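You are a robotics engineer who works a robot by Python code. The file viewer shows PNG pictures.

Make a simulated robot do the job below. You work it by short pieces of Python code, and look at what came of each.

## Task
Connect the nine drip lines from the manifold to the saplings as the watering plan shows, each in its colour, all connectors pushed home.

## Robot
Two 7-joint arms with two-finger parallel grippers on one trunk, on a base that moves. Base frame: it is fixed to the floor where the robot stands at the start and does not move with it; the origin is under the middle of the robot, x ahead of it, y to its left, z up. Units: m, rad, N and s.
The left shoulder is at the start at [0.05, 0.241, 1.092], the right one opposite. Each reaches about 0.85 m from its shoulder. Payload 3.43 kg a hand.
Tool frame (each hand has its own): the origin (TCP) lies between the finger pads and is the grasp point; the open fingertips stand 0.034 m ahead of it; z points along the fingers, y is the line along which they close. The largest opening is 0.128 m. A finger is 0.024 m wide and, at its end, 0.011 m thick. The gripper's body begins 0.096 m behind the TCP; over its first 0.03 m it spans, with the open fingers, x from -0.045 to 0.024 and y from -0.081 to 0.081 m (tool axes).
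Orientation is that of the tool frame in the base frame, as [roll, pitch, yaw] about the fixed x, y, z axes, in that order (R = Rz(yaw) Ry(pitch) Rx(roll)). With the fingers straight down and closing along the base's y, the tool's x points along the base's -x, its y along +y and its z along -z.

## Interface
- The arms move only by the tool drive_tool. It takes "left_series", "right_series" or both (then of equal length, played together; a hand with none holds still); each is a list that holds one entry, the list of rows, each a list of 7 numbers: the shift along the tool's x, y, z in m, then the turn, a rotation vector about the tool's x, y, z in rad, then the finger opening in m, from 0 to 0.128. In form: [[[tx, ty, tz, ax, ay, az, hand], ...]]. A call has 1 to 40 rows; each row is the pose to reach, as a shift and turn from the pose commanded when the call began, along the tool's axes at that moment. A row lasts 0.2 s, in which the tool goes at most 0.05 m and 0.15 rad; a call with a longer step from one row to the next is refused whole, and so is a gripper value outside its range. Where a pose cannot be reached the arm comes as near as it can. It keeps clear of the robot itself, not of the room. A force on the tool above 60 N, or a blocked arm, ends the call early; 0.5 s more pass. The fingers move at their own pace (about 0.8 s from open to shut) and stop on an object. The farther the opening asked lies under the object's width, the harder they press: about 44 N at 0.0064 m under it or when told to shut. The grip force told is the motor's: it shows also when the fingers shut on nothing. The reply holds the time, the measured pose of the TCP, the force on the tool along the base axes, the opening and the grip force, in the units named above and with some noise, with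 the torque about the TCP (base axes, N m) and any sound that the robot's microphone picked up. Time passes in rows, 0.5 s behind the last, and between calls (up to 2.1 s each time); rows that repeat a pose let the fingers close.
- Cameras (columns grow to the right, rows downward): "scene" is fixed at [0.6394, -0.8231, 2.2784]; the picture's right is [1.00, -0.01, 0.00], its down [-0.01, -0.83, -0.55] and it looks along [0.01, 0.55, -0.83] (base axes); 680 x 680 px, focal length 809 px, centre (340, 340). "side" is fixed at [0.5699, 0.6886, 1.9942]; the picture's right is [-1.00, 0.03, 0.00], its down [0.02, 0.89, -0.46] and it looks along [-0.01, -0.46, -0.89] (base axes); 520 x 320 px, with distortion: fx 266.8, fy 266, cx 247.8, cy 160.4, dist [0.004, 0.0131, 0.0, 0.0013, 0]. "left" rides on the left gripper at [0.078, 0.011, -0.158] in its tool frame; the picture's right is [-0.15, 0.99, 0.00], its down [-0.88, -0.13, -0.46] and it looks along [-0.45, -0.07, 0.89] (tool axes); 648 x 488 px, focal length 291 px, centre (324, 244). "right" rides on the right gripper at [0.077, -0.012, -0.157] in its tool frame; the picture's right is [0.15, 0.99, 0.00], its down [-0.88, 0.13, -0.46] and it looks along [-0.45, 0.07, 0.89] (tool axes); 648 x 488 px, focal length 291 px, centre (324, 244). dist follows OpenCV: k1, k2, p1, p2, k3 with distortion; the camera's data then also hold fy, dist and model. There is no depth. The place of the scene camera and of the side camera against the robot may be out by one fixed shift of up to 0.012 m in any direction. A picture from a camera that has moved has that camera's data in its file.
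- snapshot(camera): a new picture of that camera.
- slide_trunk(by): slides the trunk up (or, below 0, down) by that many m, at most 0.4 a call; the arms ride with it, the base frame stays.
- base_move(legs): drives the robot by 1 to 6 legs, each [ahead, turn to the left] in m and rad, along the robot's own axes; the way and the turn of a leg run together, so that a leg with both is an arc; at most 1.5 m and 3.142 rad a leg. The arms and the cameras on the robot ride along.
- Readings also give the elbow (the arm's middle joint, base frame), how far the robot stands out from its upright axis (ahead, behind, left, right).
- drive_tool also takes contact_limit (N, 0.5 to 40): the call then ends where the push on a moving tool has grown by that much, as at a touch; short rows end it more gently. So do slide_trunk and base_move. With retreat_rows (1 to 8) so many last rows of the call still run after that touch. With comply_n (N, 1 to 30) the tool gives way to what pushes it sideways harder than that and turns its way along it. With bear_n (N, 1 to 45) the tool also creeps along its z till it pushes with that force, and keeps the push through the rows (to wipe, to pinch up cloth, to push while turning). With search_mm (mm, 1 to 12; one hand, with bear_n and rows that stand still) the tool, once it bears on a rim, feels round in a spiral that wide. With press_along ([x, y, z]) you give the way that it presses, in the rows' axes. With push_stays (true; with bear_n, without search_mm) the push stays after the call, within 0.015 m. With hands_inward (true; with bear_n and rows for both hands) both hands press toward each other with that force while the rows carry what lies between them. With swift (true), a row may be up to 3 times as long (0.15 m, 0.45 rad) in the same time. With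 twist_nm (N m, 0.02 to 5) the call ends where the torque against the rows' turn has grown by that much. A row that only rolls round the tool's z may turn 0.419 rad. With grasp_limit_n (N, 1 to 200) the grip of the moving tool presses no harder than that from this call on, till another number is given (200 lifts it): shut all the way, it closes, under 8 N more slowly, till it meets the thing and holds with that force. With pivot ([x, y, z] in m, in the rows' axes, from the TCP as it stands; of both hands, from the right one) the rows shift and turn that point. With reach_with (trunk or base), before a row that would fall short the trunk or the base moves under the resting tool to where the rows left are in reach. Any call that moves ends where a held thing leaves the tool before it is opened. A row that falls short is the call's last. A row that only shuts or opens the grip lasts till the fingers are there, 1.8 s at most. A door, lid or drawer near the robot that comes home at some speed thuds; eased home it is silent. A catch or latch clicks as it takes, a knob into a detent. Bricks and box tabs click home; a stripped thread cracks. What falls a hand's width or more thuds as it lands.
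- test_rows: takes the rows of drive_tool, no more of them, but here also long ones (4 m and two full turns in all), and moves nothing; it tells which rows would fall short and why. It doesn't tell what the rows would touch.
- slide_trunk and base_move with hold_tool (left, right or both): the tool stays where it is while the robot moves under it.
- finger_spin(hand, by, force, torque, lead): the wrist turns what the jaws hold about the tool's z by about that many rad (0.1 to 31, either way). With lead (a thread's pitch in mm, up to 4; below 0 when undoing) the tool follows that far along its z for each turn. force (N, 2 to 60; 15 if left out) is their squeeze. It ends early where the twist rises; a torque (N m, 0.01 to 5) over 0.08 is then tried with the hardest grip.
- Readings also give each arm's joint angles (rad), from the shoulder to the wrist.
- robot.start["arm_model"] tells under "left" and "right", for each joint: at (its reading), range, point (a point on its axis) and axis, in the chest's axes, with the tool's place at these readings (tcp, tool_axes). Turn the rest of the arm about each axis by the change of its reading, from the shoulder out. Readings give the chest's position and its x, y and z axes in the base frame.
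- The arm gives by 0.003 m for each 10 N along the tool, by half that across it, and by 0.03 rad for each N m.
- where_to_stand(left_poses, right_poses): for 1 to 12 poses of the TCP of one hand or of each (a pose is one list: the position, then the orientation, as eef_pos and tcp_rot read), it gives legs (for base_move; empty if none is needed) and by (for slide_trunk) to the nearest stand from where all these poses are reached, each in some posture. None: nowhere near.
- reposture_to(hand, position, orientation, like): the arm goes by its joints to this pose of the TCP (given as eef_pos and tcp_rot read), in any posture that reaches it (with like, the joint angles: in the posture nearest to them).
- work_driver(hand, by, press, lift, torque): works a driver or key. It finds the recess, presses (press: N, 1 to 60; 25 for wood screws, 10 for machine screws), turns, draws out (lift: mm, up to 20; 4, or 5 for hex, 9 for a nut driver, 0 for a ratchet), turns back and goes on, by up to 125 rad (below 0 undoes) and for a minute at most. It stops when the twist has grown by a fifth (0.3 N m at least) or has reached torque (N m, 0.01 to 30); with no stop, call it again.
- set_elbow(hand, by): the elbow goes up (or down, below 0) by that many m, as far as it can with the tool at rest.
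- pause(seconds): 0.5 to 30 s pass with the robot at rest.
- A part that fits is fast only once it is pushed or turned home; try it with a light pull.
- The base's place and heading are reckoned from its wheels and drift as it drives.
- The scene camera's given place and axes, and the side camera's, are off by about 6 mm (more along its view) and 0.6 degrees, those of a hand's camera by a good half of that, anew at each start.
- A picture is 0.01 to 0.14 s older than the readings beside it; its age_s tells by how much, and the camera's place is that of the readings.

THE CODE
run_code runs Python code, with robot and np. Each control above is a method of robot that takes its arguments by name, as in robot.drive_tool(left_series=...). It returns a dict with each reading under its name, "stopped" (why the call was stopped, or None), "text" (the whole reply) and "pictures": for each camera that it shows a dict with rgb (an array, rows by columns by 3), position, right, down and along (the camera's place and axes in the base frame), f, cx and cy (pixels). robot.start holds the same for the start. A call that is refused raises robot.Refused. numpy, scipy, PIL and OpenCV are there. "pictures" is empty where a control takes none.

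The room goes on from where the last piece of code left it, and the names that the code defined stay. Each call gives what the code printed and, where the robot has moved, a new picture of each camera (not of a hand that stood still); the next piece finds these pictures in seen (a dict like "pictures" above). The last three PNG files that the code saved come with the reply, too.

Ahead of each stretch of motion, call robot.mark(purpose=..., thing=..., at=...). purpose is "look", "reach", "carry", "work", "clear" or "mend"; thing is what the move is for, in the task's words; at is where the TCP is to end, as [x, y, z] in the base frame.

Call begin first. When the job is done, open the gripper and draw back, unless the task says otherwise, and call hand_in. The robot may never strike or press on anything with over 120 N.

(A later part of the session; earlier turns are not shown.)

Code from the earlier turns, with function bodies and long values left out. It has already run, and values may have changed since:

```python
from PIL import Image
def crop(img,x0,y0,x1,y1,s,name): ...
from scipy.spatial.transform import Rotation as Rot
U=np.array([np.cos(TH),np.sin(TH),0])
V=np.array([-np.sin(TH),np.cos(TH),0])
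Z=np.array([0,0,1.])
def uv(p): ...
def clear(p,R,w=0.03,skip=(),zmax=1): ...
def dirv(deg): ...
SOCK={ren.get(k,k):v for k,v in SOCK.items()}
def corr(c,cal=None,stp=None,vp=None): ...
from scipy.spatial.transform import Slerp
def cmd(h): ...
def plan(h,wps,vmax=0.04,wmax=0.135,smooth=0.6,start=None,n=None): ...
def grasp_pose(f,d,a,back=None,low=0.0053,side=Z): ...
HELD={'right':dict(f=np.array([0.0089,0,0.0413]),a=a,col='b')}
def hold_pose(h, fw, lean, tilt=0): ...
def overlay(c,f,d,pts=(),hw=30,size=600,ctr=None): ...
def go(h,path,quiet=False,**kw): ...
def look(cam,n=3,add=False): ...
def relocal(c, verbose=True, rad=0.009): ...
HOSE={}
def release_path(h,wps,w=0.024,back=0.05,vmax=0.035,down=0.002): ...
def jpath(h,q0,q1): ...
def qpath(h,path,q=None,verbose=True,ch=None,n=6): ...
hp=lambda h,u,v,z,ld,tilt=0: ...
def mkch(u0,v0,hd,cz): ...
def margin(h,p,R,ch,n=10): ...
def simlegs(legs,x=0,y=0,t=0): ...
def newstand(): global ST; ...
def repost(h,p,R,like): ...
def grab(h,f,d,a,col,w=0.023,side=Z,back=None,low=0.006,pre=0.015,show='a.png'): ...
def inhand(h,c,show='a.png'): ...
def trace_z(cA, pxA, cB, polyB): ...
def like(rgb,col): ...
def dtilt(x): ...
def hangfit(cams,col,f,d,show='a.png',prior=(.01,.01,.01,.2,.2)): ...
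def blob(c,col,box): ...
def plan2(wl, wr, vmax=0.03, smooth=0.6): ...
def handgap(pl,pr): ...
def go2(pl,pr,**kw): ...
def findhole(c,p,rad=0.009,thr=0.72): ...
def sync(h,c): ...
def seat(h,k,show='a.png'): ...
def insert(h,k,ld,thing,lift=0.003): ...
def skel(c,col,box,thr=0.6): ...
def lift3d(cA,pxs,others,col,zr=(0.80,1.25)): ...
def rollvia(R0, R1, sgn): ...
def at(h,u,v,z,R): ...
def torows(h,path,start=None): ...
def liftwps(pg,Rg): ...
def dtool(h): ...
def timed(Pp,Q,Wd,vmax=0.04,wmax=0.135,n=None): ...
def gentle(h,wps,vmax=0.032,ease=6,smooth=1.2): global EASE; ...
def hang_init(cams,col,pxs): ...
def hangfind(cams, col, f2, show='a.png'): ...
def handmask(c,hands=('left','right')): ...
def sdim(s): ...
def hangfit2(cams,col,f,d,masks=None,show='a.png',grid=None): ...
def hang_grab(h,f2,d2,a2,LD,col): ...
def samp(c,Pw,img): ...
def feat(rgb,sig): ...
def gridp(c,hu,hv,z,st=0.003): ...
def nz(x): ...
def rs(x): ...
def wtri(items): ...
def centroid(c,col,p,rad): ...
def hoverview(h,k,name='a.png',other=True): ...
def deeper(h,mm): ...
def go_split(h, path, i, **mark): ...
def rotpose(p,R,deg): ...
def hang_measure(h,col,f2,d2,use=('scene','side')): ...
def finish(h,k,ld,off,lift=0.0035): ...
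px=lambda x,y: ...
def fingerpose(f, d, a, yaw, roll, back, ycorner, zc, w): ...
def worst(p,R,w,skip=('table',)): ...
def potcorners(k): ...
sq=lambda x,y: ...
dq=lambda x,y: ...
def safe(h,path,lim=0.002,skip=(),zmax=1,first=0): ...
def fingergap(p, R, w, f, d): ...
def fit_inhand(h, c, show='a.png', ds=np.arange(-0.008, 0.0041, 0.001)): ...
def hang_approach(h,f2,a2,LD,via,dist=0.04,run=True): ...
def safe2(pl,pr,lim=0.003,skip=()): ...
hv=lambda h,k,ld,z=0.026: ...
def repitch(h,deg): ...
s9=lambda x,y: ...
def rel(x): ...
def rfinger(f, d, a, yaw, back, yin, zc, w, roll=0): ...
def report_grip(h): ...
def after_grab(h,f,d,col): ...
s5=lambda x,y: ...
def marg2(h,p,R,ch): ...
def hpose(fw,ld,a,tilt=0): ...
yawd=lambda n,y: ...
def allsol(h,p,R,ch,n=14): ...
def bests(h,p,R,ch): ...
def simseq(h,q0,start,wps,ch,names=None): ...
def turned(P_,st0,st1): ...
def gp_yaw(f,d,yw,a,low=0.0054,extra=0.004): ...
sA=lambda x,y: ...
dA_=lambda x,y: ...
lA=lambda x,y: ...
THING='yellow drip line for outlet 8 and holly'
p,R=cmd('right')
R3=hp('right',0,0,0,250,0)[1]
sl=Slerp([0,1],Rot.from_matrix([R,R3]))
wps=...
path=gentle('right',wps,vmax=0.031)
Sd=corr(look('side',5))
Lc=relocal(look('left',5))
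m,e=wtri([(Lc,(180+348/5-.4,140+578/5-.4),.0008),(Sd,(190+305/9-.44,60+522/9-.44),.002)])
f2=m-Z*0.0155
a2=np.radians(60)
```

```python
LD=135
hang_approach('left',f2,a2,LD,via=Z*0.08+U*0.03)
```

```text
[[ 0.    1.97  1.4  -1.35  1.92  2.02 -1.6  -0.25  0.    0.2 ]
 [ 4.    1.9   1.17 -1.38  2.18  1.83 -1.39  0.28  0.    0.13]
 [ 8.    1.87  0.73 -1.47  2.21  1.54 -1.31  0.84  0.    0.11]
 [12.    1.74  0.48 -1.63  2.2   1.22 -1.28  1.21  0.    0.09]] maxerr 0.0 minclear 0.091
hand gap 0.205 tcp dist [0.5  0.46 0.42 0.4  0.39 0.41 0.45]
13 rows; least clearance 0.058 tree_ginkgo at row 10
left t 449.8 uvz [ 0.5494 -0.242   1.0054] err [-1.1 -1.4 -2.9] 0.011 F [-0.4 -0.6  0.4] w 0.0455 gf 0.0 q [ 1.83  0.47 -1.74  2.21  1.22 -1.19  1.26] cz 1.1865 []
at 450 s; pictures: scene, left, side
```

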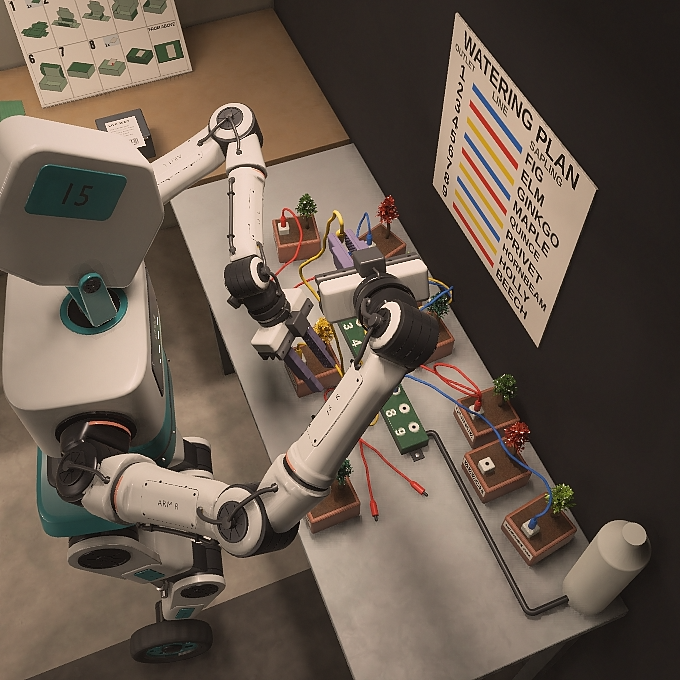

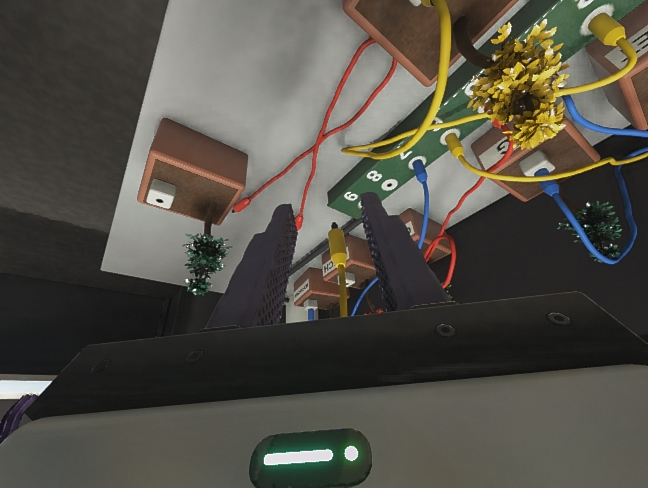

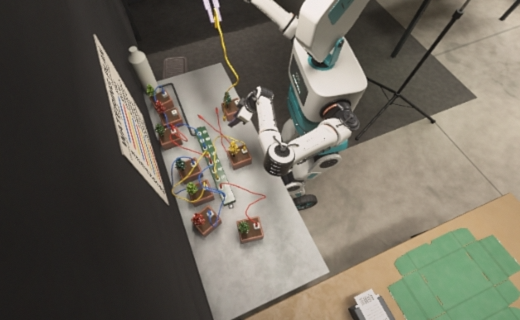

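```python
f2n,d2=hang_measure('left','y',f2,-Z,use=())  if 0 else (None,None)
Lc=relocal(look('left',4));sync('left',Lc);Sd=corr(look('side',6));Sc=corr(look('scene',4))
g=[(i*.004,j*.004,k*.004,0,0,0) for i in range(-2,3) for j in range(-2,3) for k in range(-2,3)]
f2n,d2=hangfit2([Lc],'y',f2,-Z,show=None,grid=g)
Image.fromarray(np.hstack([overlay(Lc,f2n,d2,hw=32,size=450,ctr=f2n-d2*.015),overlay(Sd,f2n,d2,hw=12,size=450),overlay(Sc,f2n,d2,hw=20,size=450)])).save('a.png')
```

```text
relocal left 2 [ 0.7  0.5  0.   1.  -1.4  1.1] res 0.04
f [ 0.5904 -0.281   0.9646] d [-0.0099 -0.0279 -0.9996] scale 1.042 err 0.014
at 450 s; pictures: a.png
```

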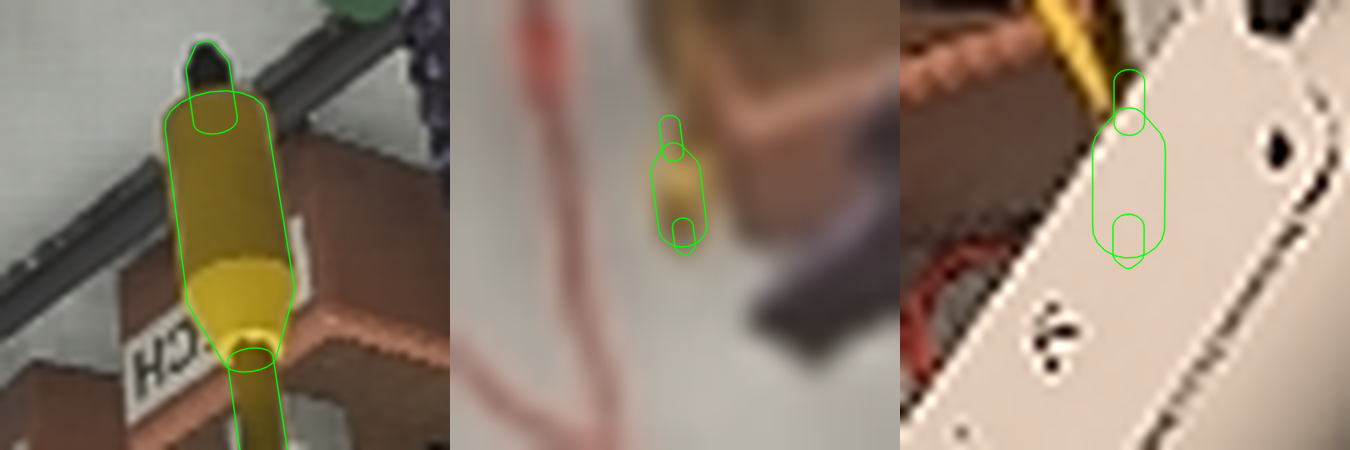

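```python
v_=f2n-Lc['position'];v_/=np.linalg.norm(v_);f2g=f2n-v_*0.002;d2g=-Z-U*0.008-V*0.015;d2g/=np.linalg.norm(d2g)
pg2,Rg2=grasp_pose(f2g,d2g,a2,low=0.009,side=dirv(LD))
if clear(pg2,Rg2,0.028)[0]>0.006:
    r=hang_grab('left',f2g,d2g,a2,LD,'y');report_grip('left')
```

```text
left t 451.9 uvz [ 0.5759 -0.2636  1.0049] err [-0.6  2.6  0.8] 0.006 F [ 0.5 -0.5  0.2] w 0.0118 gf 44.5 q [ 1.83  0.43 -1.75  2.07  1.26 -1.14  1.17] cz 1.184 []
relocal left 3 [ 0.1 -0.4 -0.1 -0.6 -0.1 -0.4] res 0.03
in hand [ 2.4551 -1.646  44.1954] 59.9
front corner behind face 4.0 off axis 13.4
low corner behind face 16.1 off axis -7.4
at 452 s; pictures: scene, left, side, a.png
```

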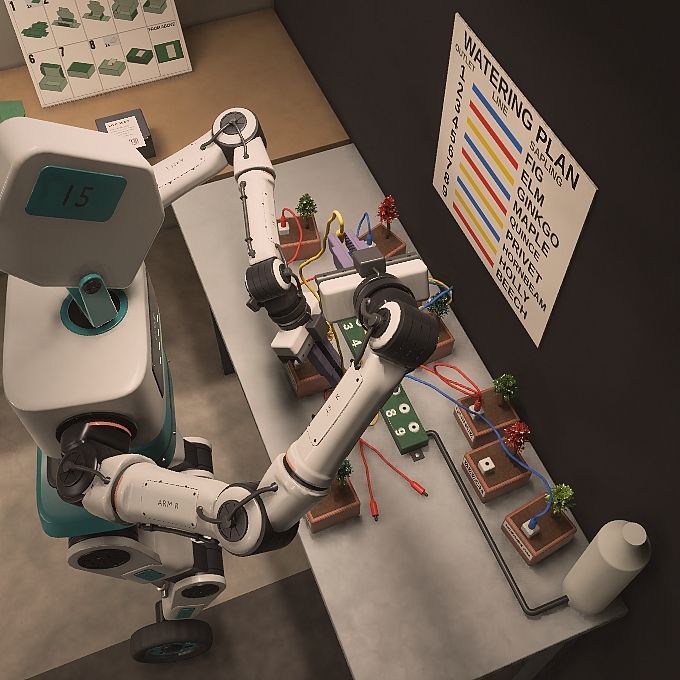

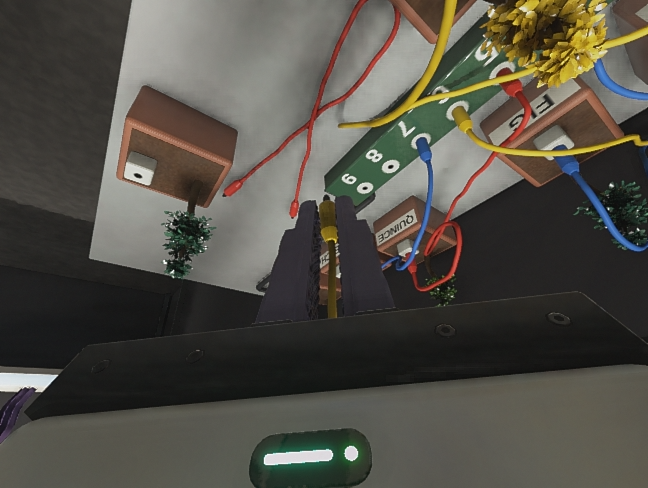

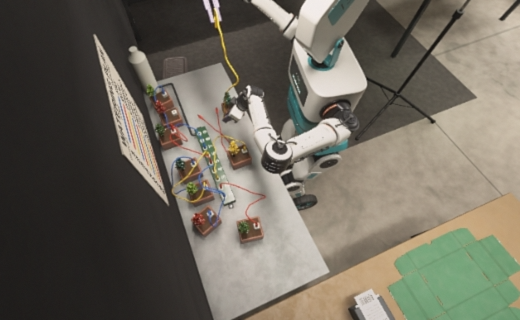

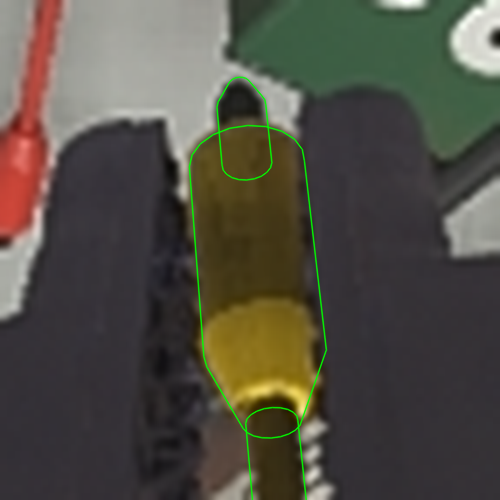

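```python
repitch('left',3.5)
HOSE.pop('ginkgo_slack',None)
LD=184
wl=[hp('left',0.64,-0.30,0.97,158),hp('left',0.695,-0.30,0.915,LD-4),hp('left',0.708,-0.30,0.875,LD),hv('left','m8',LD)]
wr=[hp('right',0.59,-0.43,1.35,262,-16),hp('right',0.63,-0.54,1.22,258,-6),hp('right',0.645,-0.56,1.15,256,0),hp('right',0.65,-0.56,1.13,256,0)]
pl,pr=plan2(wl,wr,vmax=0.026)
if safe2(pl,pr,0.008):
    robot.mark(purpose='carry',thing='yellow drip line to outlet 8',at=pl[-1][0].tolist())
    go2(pl,pr);c,Sc,co=hoverview('left','m8')
```

```text
left 17 rows; least 0.021 plug_m7 at 16; last 0.021 plug_m7
[[ 0.    1.82  0.41 -1.73  2.05  1.26 -1.17  1.19  0.    0.12]
 [ 4.    1.79  0.24 -1.69  1.81  1.29 -1.33  1.37  0.    0.15]
 [ 8.    1.73  0.13 -1.71  1.61  1.26 -1.4   1.52  0.    0.16]
 [12.    1.64  0.05 -1.74  1.42  1.2  -1.43  1.63  0.    0.13]
 [16.    1.51  0.01 -1.74  1.29  1.09 -1.4   1.64  0.    0.09]] maxerr 0.0 minclear 0.086
right 17 rows; least 0.201 bottle at 16; last 0.201 bottle
[[ 0.    2.13  0.61 -1.26  0.99 -0.49  1.62  2.41  0.    0.21]
 [ 4.    2.13  0.71 -1.41  0.9  -0.49  1.77  2.24  0.    0.23]
 [ 8.    2.09  0.75 -1.54  0.8  -0.56  1.85  2.04  0.    0.24]
 [12.    2.01  0.76 -1.65  0.7  -0.66  1.86  1.84  0.    0.24]
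 [16.    1.91  0.79 -1.68  0.77 -0.74  1.75  1.76  0.    0.25]] maxerr 0.0 minclear 0.208
hand gap 0.185 tcp dist [0.44 0.42 0.41 0.4  0.4  0.4  0.4  0.4  0.39]
connector distance [0.45 0.43 0.41 0.4  0.39 0.39 0.39 0.39 0.38]
left t 455.8 uvz [ 0.6967 -0.2992  0.8955] err [-1.6  0.8 -1.7] F [-0.2  0.7 -0.2] w 0.0118 q [ 1.61 -0.02 -1.9   1.29  1.22 -1.29  1.69]
right t 455.8 uvz [ 0.6426 -0.5842  1.1635] err [-1.6  0.8 -1.3] F [-0.1 -0.2 -0.2] w 0.0115 q [ 1.8   0.81 -1.44  0.8  -0.89  1.78  1.82]
[]
left 3 {'m8': (-0.9, 1.6), 'm9': (-0.4, 1.5), 'beech': (-0.2, 1.4)}
relocal left 3 [-0.9  0.1 -0.3  0.6  1.7 -0.1] res 0.19
f-sock [-0.7257  0.9826 25.2332] dir [ 0.0026  0.0044 -1.    ]
relocal right 4 [ 0.1 -0.2  0.  -0.3  0.4 -0.3] res 0.08
at 456 s; pictures: scene, right, left, side, a.png
```

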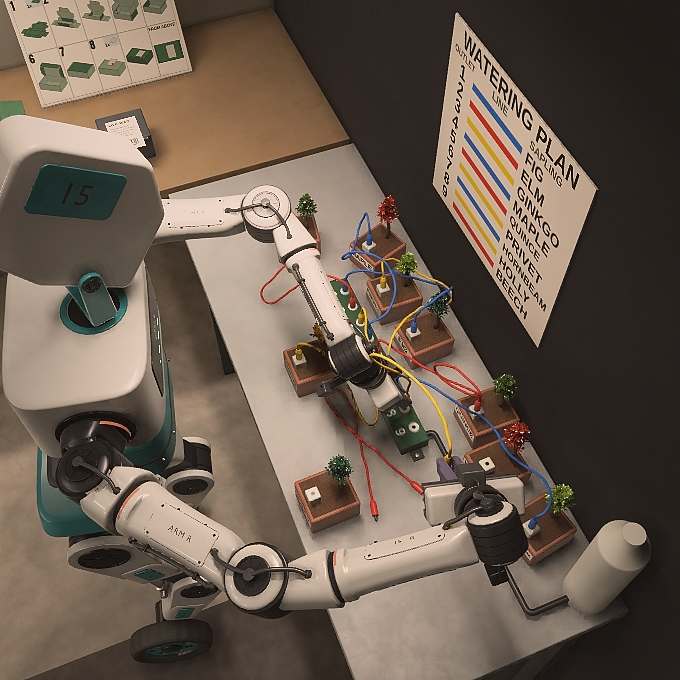

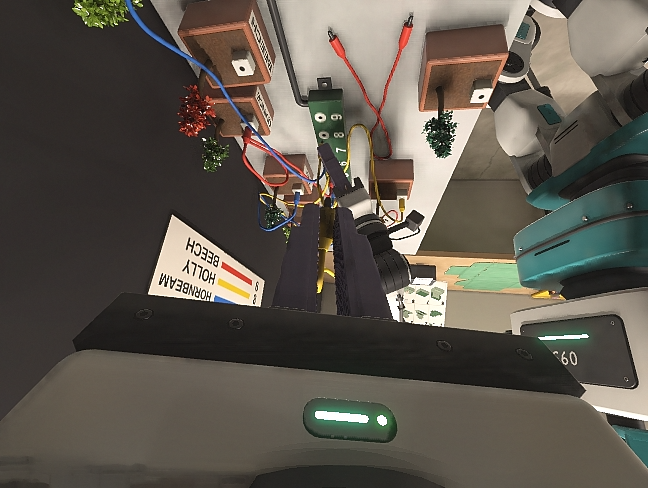

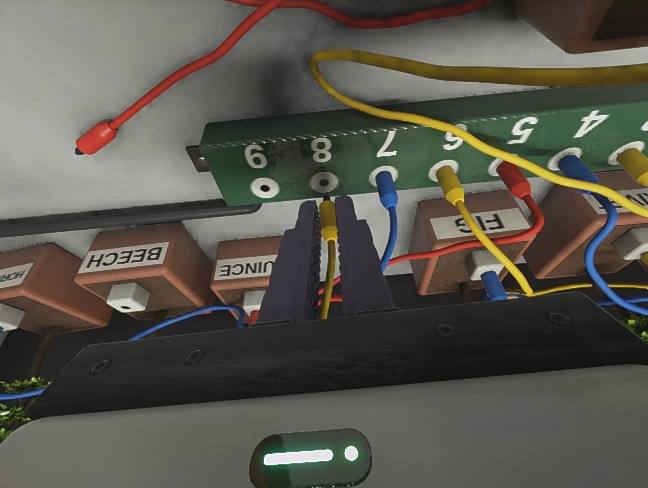

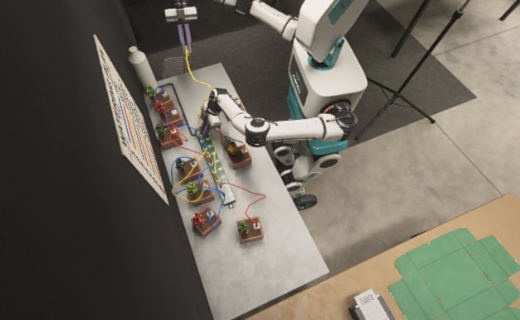

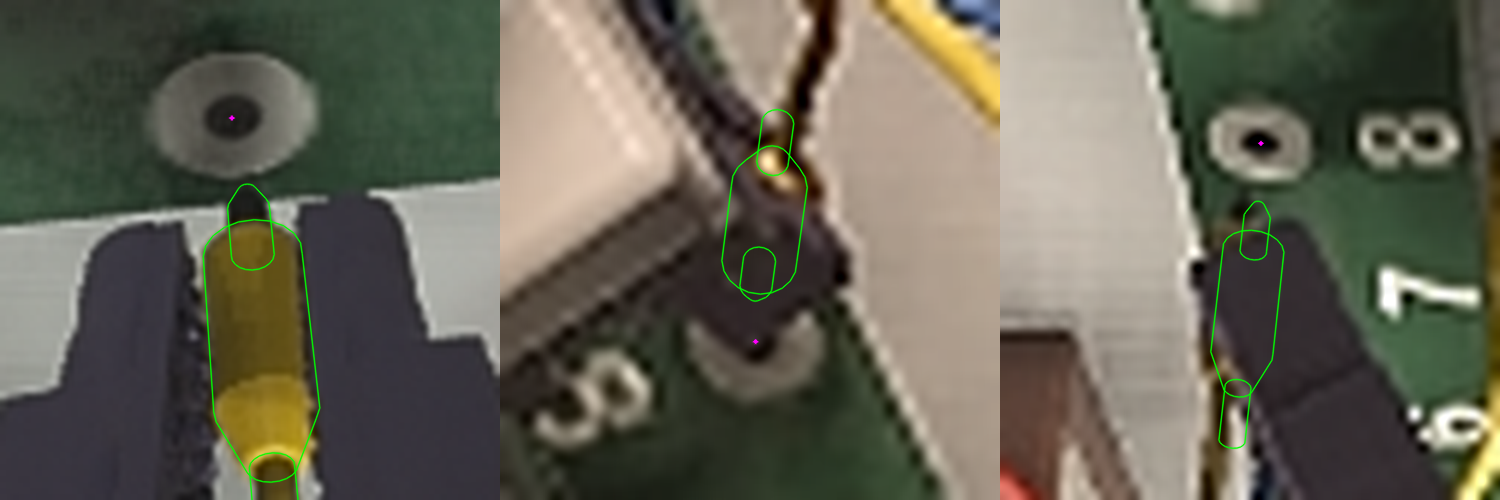

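```python
deeper('left',2.5);repitch('left',-1.0)
p,R=cmd('left');fw=p+R@HELD['left']['f'];dw=R@dtool('left');Image.fromarray(np.hstack([overlay(co,fw,dw,[SOCK['m8']],hw=20,size=500),overlay(Sc,fw,dw,[SOCK['m8']],hw=20,size=500)])).save('b.png')
insert('left','m8',184,'yellow drip line connector into outlet 8')
```

```text
left t 457.8 uvz [ 0.6949 -0.2997  0.881 ] err [-0.6  0.5  3.4] 0.007 F [0.  1.2 0.1] w 0.0118 gf 43.9 q [ 1.58 -0.03 -1.92  1.28  1.19 -1.28  1.71] cz 1.1863 ["stopped in row 7 (left hand): the force on the tool changed by as much as was asked; the commanded pose now lies on the row's line, as far along as th"]
NOT IN
f-sock [0.2039 0.1615 8.3578]
at 458 s; pictures: scene, left, side, b.png, a.png
```

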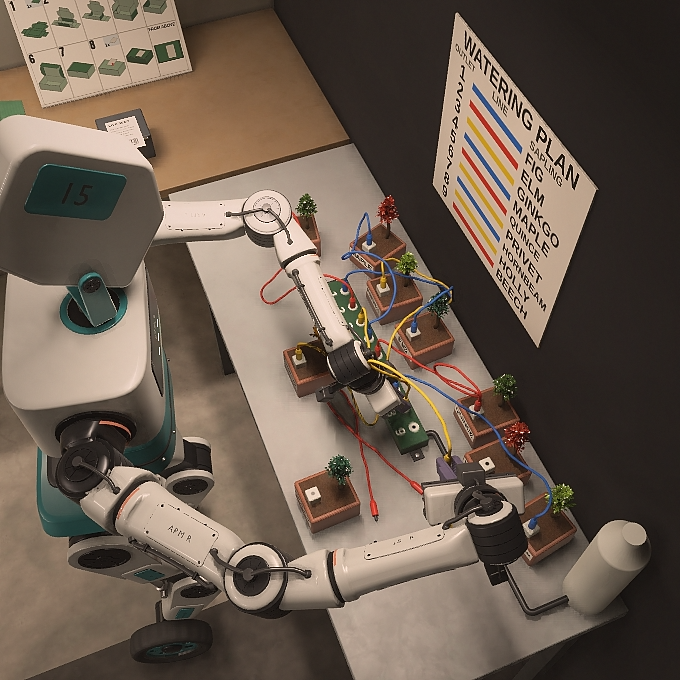

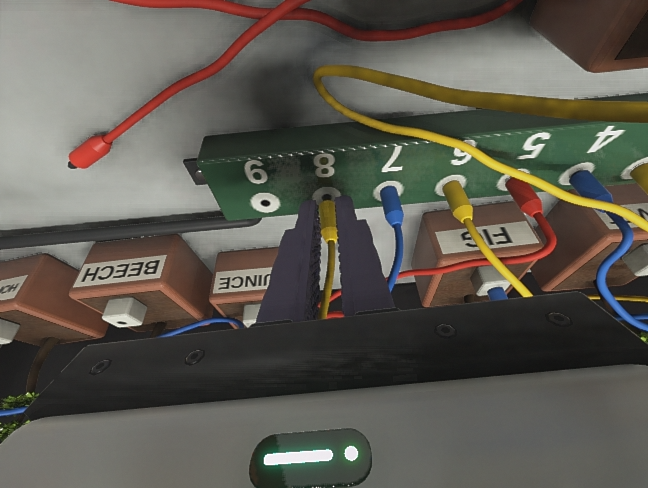

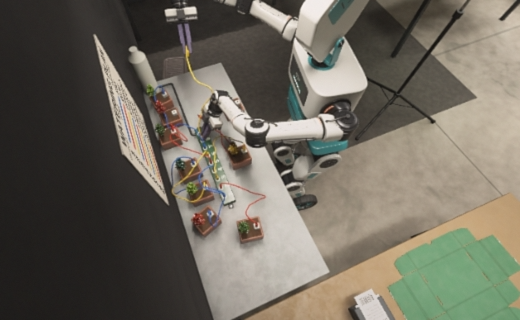

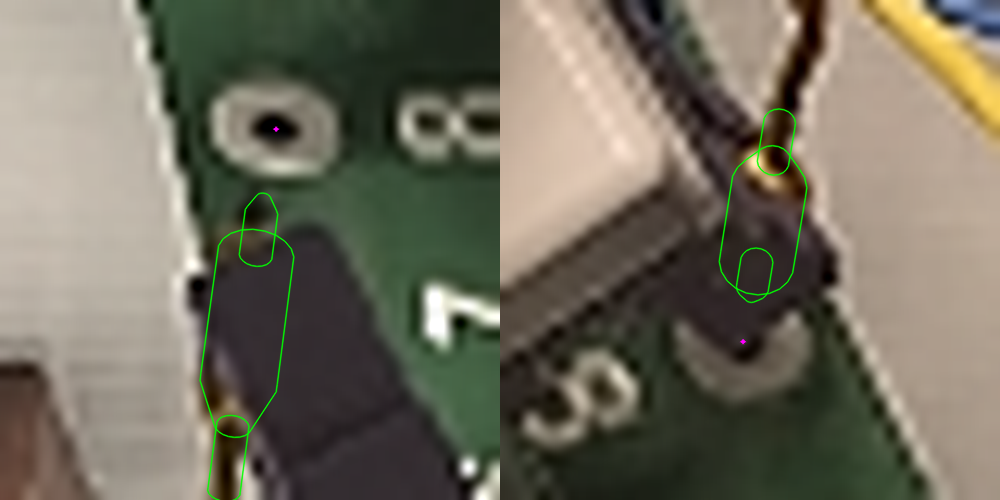

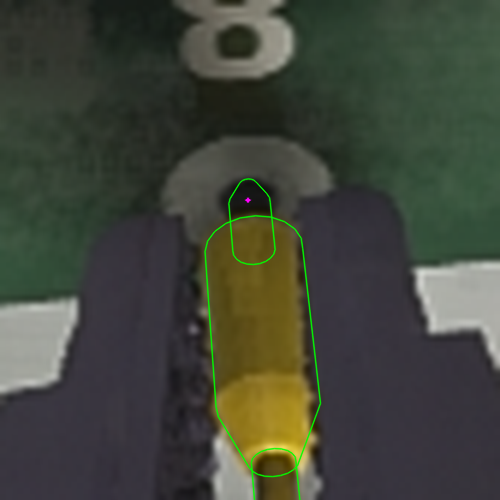

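```python
finish('left','m8',184,V*0.0003)
```

```text
left t 460.8 uvz [ 0.6956 -0.3001  0.8729] err [ 0.1 -0.1 -3.2] 0.007 F [ 0.2 -2.5 -5. ] w 0.0118 gf 43.8 q [ 1.57 -0.02 -1.92  1.29  1.16 -1.27  1.72] cz 1.1873 ['heard: snap']
f-sock [0.2373 0.0881 0.6759]
seated
at 461 s; pictures: scene, left, side, a.png
```

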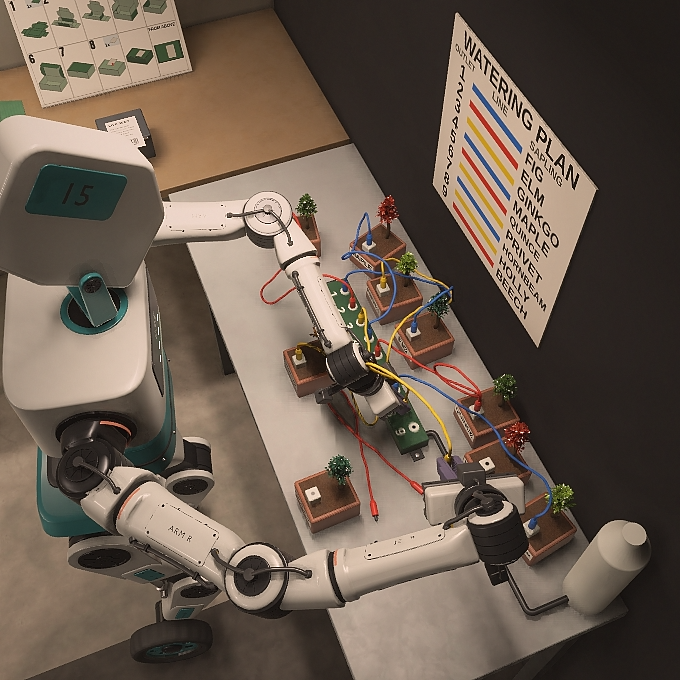

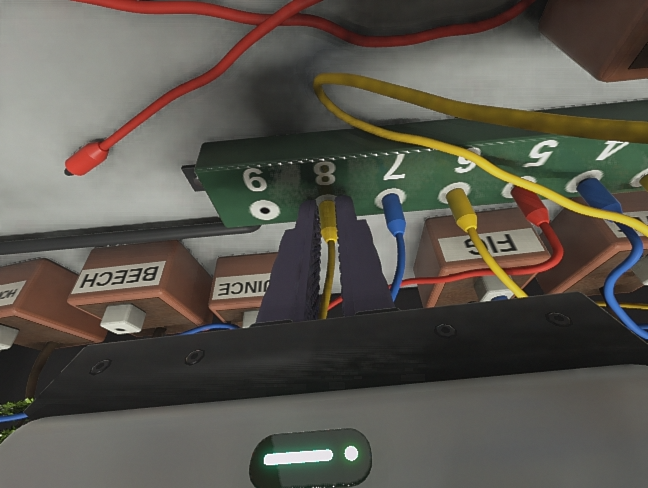

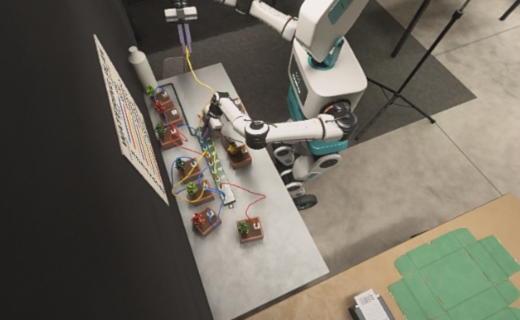

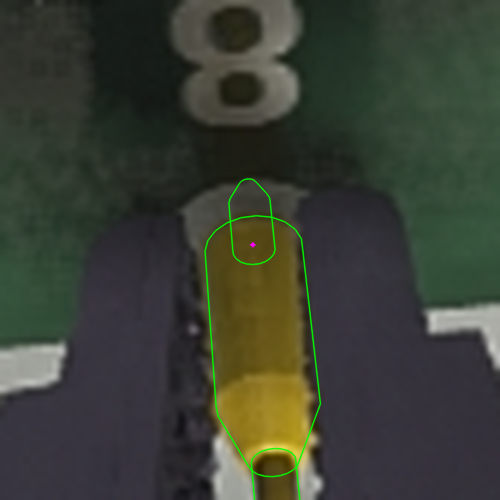

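```python
Sc=corr(look('scene',5));Sd=corr(look('side',5));Rr=relocal(look('right',4))
crop(Sc['rgb'],320,320,470,470,6,'a.png');crop(Sd['rgb'],170,55,260,160,9,'b.png');crop(Rr['rgb'],280,110,440,320,5,'c.png')
```

```text
relocal right 3 [-0.  -0.1  0.1 -0.5  0.5 -0.2] res 0.07
at 461 s; pictures: a.png, b.png, c.png
```

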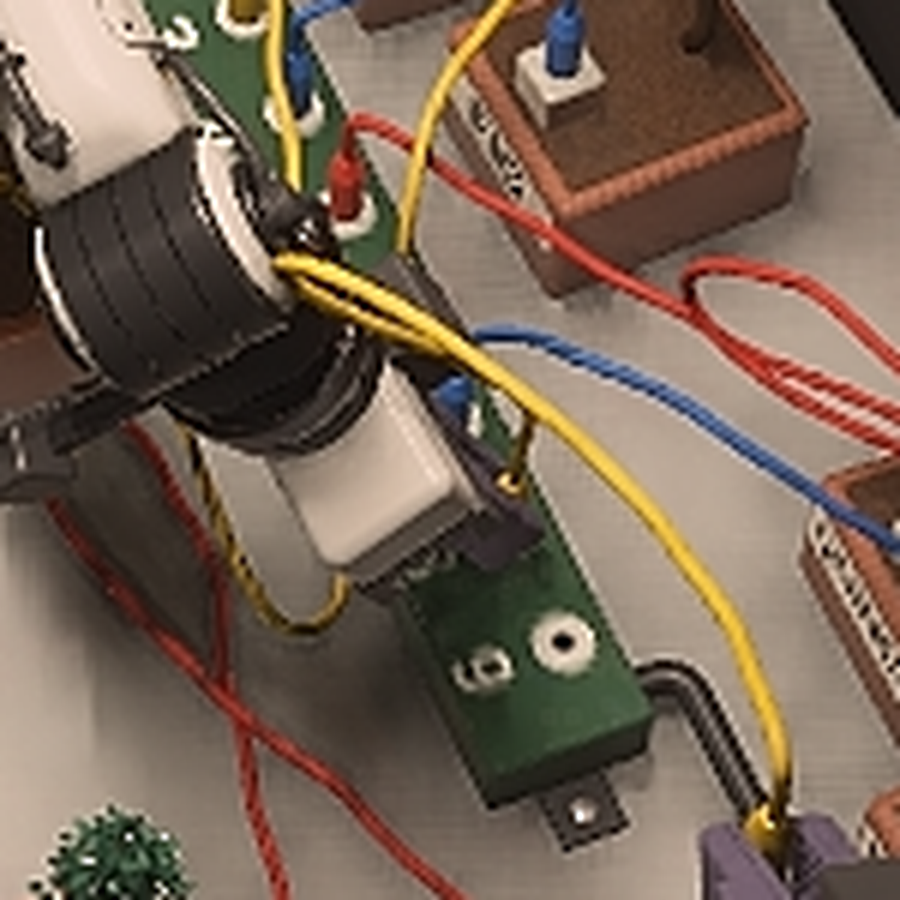

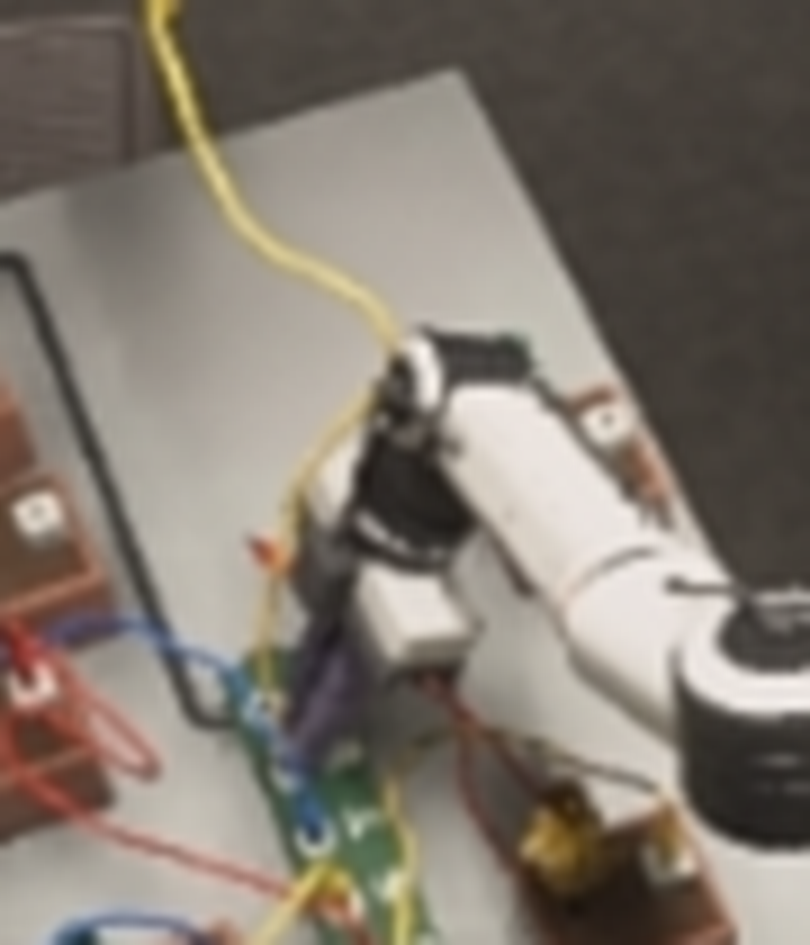

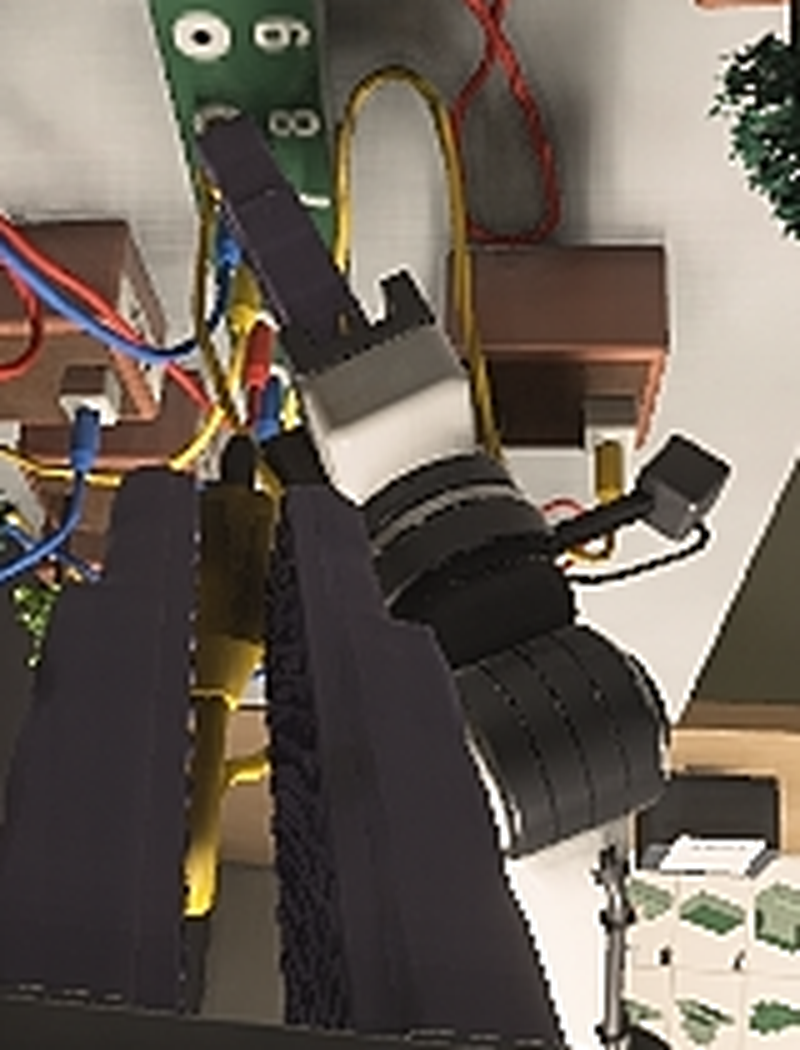

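```python
p,R=cmd('left')
wps=[(p-R[:,2]*0.075+Z*0.03-U*0.035,R,0.028),(*hp('left',0.615,-0.24,1.06,165)[:2],0.035),(*hp('left',0.62,-0.09,1.12,118)[:2],0.035)]
path=release_path('left',wps,w=0.022,back=0.04,down=0.0035)
qpath('left',path,n=4);handgap(path,[(*cmd('right'),0)]*len(path))
robot.mark(purpose='clear',thing='yellow drip line at outlet 8',at=path[-1][0].tolist())
if safe('left',path,skip=('plug_m8','manifold')): go('left',path)
LD=248
path=plan('right',[hp('right',0.59,-0.40,1.13,262),hp('right',0.51,-0.335,1.06,262),hp('right',0.465,-0.385,0.975,LD+2),hp('right',0.469,-0.42,0.935,LD),hv('right','holly',LD)],vmax=0.028);qpath('right',path,n=6)
handgap(path,[(*cmd('left'),0)]*len(path));print(safe('right',path,0.006))
```

```text
[[ 0.    1.54 -0.02 -1.88  1.29  1.12 -1.3   1.71  0.    0.08]
 [ 5.    1.67  0.05 -1.69  1.59  1.2  -1.56  1.8   0.    0.16]
 [10.    1.96  0.47 -1.53  2.    1.51 -1.51  1.35  0.    0.11]
 [16.    1.91  1.03 -1.35  1.99  1.89 -1.48  0.16  0.    0.15]] maxerr 0.0 minclear 0.074
hand gap 0.174 tcp dist [0.41 0.4  0.36 0.34 0.35 0.38 0.43 0.48 0.51]
17 rows; least clearance 0.016 plug_m7 at row 0
left t 464.7 uvz [ 0.6124 -0.0716  1.1616] err [ 1.6  1.1 -0.4] 0.003 F [-0.2 -0.3  0. ] w 0.0352 gf 0.1 q [ 1.92  1.03 -1.35  1.99  1.89 -1.48  0.16] cz 1.1854 []
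[[ 0.    1.82  0.82 -1.47  0.85 -0.87  1.76  1.85  0.    0.25]
 [ 3.    1.84  0.92 -1.5   1.25 -0.81  1.59  2.03  0.    0.27]
 [ 7.    1.85  0.99 -1.53  1.66 -0.8   1.36  2.23  0.    0.22]
 [10.    1.81  1.11 -1.58  1.98 -0.87  1.17  2.35  0.    0.16]
 [14.    1.64  1.42 -1.64  2.25 -1.07  0.98  2.37  0.    0.12]
 [18.    1.4   1.49 -1.65  2.18 -1.12  0.85  2.17  0.    0.14]] maxerr 0.0 minclear 0.116
hand gap 0.253 tcp dist [0.5  0.45 0.4  0.36 0.33 0.32 0.35 0.4  0.44 0.46]
19 rows; least clearance 0.010 tree_holly at row 18
True
at 465 s; pictures: scene, left, side
```

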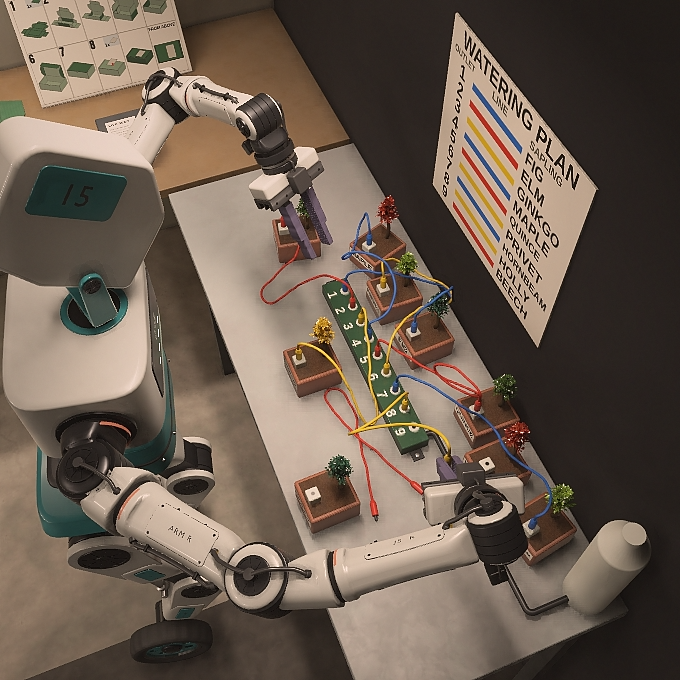

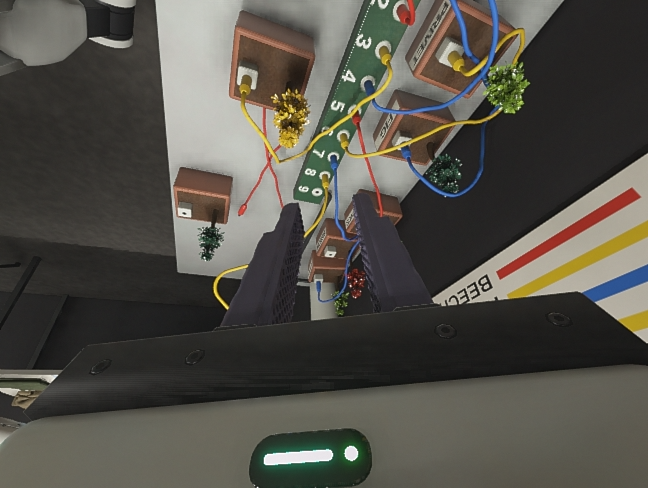

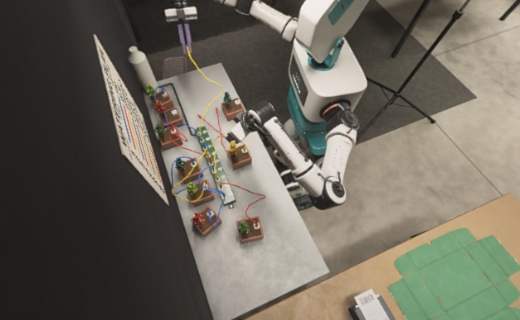

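```python
LD=244
path=plan('right',[hp('right',0.60,-0.38,1.17,264),hp('right',0.52,-0.29,1.09,266),hp('right',0.46,-0.365,0.985,LD+6),hp('right',0.467,-0.42,0.935,LD),hv('right','holly',LD)],vmax=0.028);qpath('right',path,n=6)
handgap(path,[(*cmd('left'),0)]*len(path))
robot.mark(purpose='carry',thing='yellow drip line to the holly',at=path[-1][0].tolist())
if safe('right',path,0.006): go('right',path);c,Sc,co=hoverview('right','holly')
```

```text
[[ 0.    1.82  0.81 -1.47  0.84 -0.87  1.77  1.84  0.    0.25]
 [ 4.    1.89  0.86 -1.51  1.24 -0.78  1.6   2.08  0.    0.26]
 [ 8.    1.93  0.88 -1.54  1.59 -0.75  1.39  2.25  0.    0.22]
 [12.    1.89  1.01 -1.63  2.   -0.85  1.11  2.41  0.    0.15]
 [16.    1.76  1.37 -1.7   2.29 -1.08  0.96  2.48  0.    0.1 ]
 [21.    1.44  1.52 -1.7   2.22 -1.17  0.8   2.27  0.    0.13]] maxerr 0.0 minclear 0.101
hand gap 0.204 tcp dist [0.5  0.45 0.4  0.35 0.31 0.28 0.28 0.32 0.37 0.42 0.45]
22 rows; least clearance 0.011 tree_holly at row 21
right t 469.3 uvz [ 0.4576 -0.4454  0.9419] err [-3.1  1.4  0.4] 0.008 F [-0.3 -0.1  0.3] w 0.0115 gf 44.6 q [ 1.38  1.52 -1.65  2.23 -1.18  0.79  2.27] cz 1.1897 []
right 2 {'m9': (-0.4, 0.4), 'holly': (-0.3, -0.1)}
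relocal right 2 [-0.1  0.4  0.1 -0.9  1.6 -0.1] res 0.13
f-sock [-3.3235  2.4331 26.2603] dir [-0.0063  0.0037 -1.    ]
relocal left 3 [-0.1  0.  -0.1  0.5  0.  -0.7] res 0.08
at 469 s; pictures: scene, right, side, a.png
```

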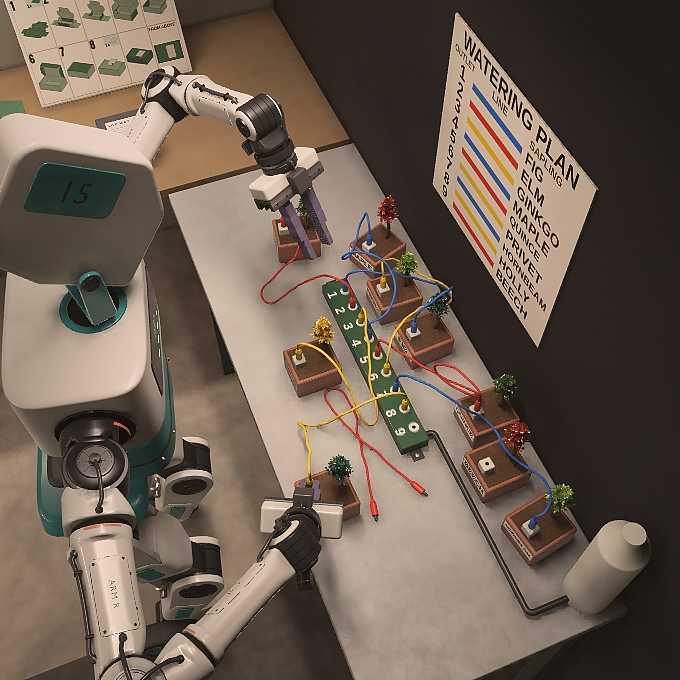

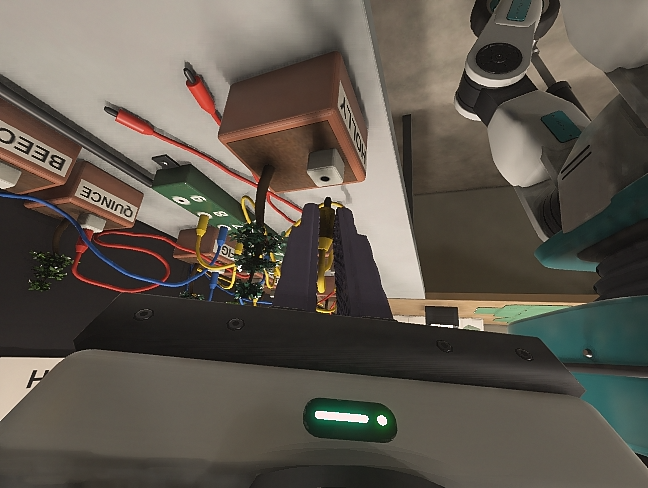

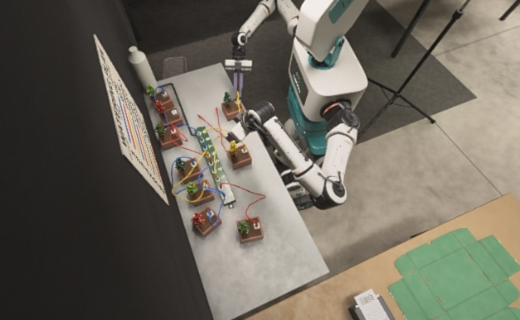

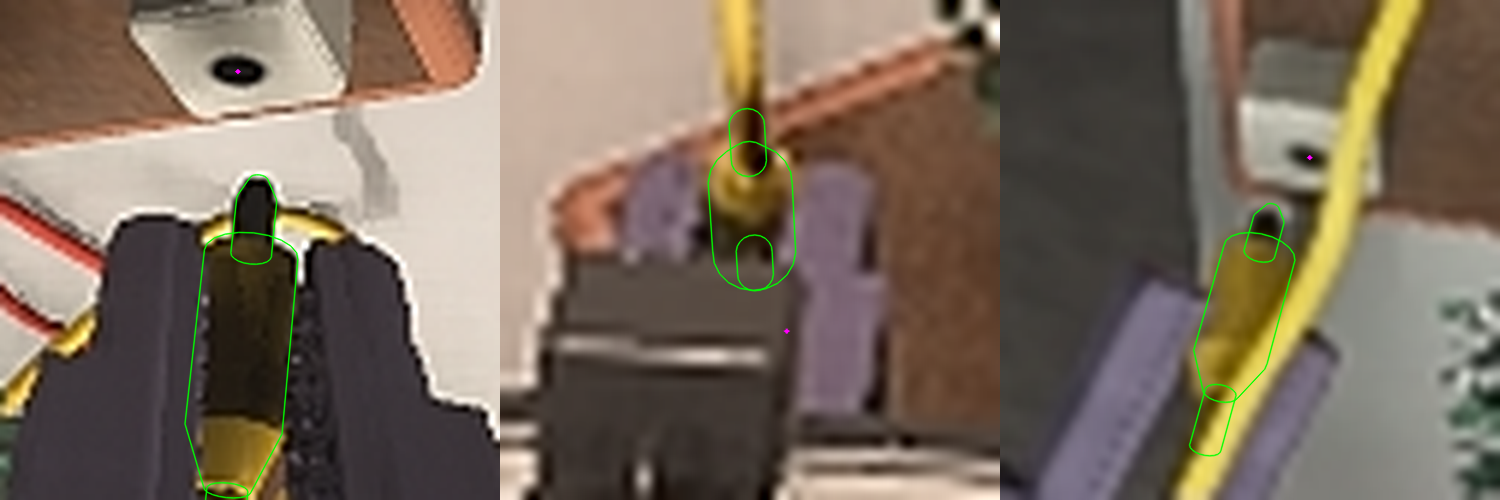

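```python
def lower(h,k,ld,thing):
    pi_,Ri=hold_pose(h,SOCK[k],ld);p0,R0=cmd(h);sl=Slerp([0,1],Rot.from_matrix([R0,Ri]))
    robot.mark(purpose='work',thing=thing,at=pi_.tolist())
    go(h,[(np.r_[(p0+(pi_-p0)*0.7)[:2],pi_[2]+0.021],sl(0.7).as_matrix(),0),(pi_+Z*0.016,Ri,0),(pi_+Z*0.0135,Ri,0)])
    return seat(h,k)
c=lower('right','holly',LD,'yellow drip line connector into the holly')
```

```text
right t 470.3 uvz [ 0.4616 -0.4469  0.9279] err [ 0.8 -0.1 -1.1] 0.002 F [-0.1  0.1 -0.7] w 0.0115 gf 43.7 q [ 1.35  1.5  -1.67  2.2  -1.2   0.75  2.24] cz 1.1897 []
f-sock [ 2.0637  1.2812 11.2424]
at 470 s; pictures: scene, right, side, a.png
```

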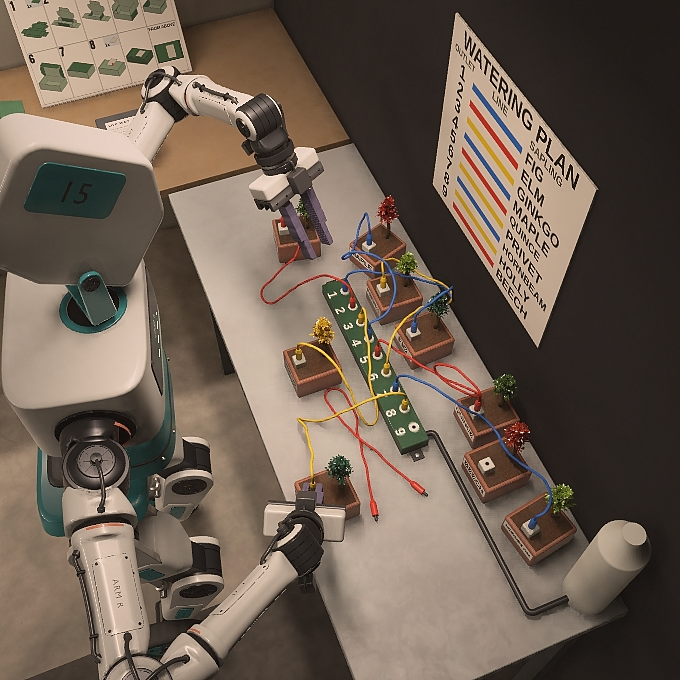

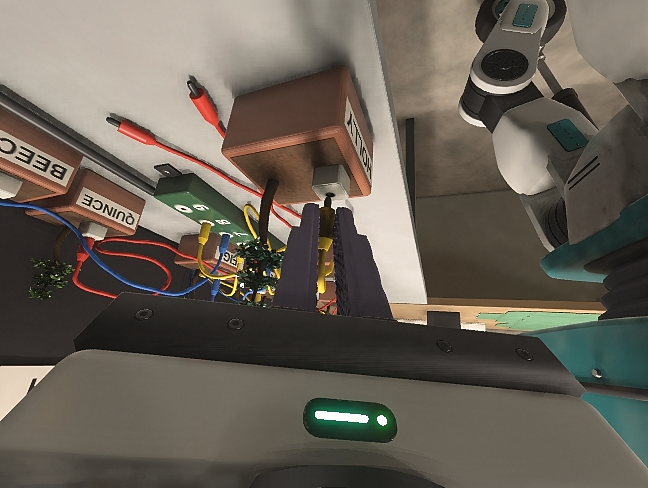

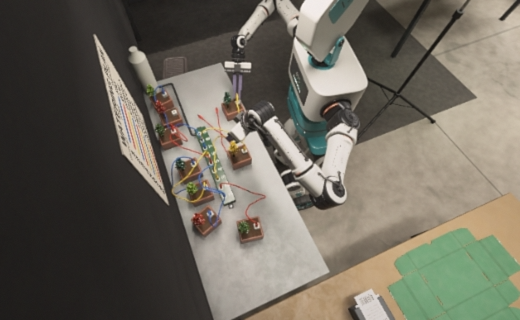

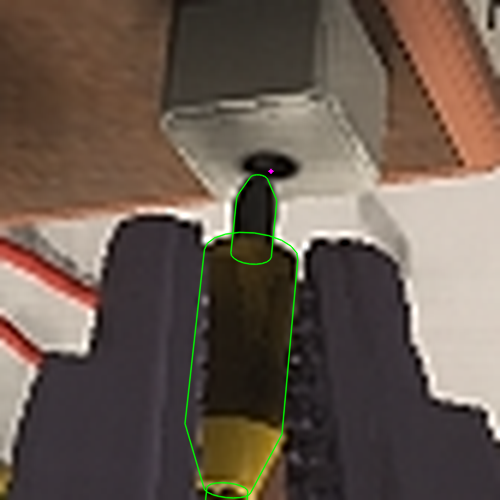

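```python
finish('right','holly',LD,np.zeros(3))
```

```text
right t 473.7 uvz [ 0.4601 -0.4468  0.9198] err [-0.7  0.   0.8] 0.006 F [ 0.   0.9 -6.1] w 0.0115 gf 44.2 q [ 1.32  1.5  -1.67  2.2  -1.22  0.73  2.24] cz 1.1896 ['heard: snap']
f-sock [-1.6575  0.5636  2.5623]
seated
at 474 s; pictures: scene, right, side, a.png
```

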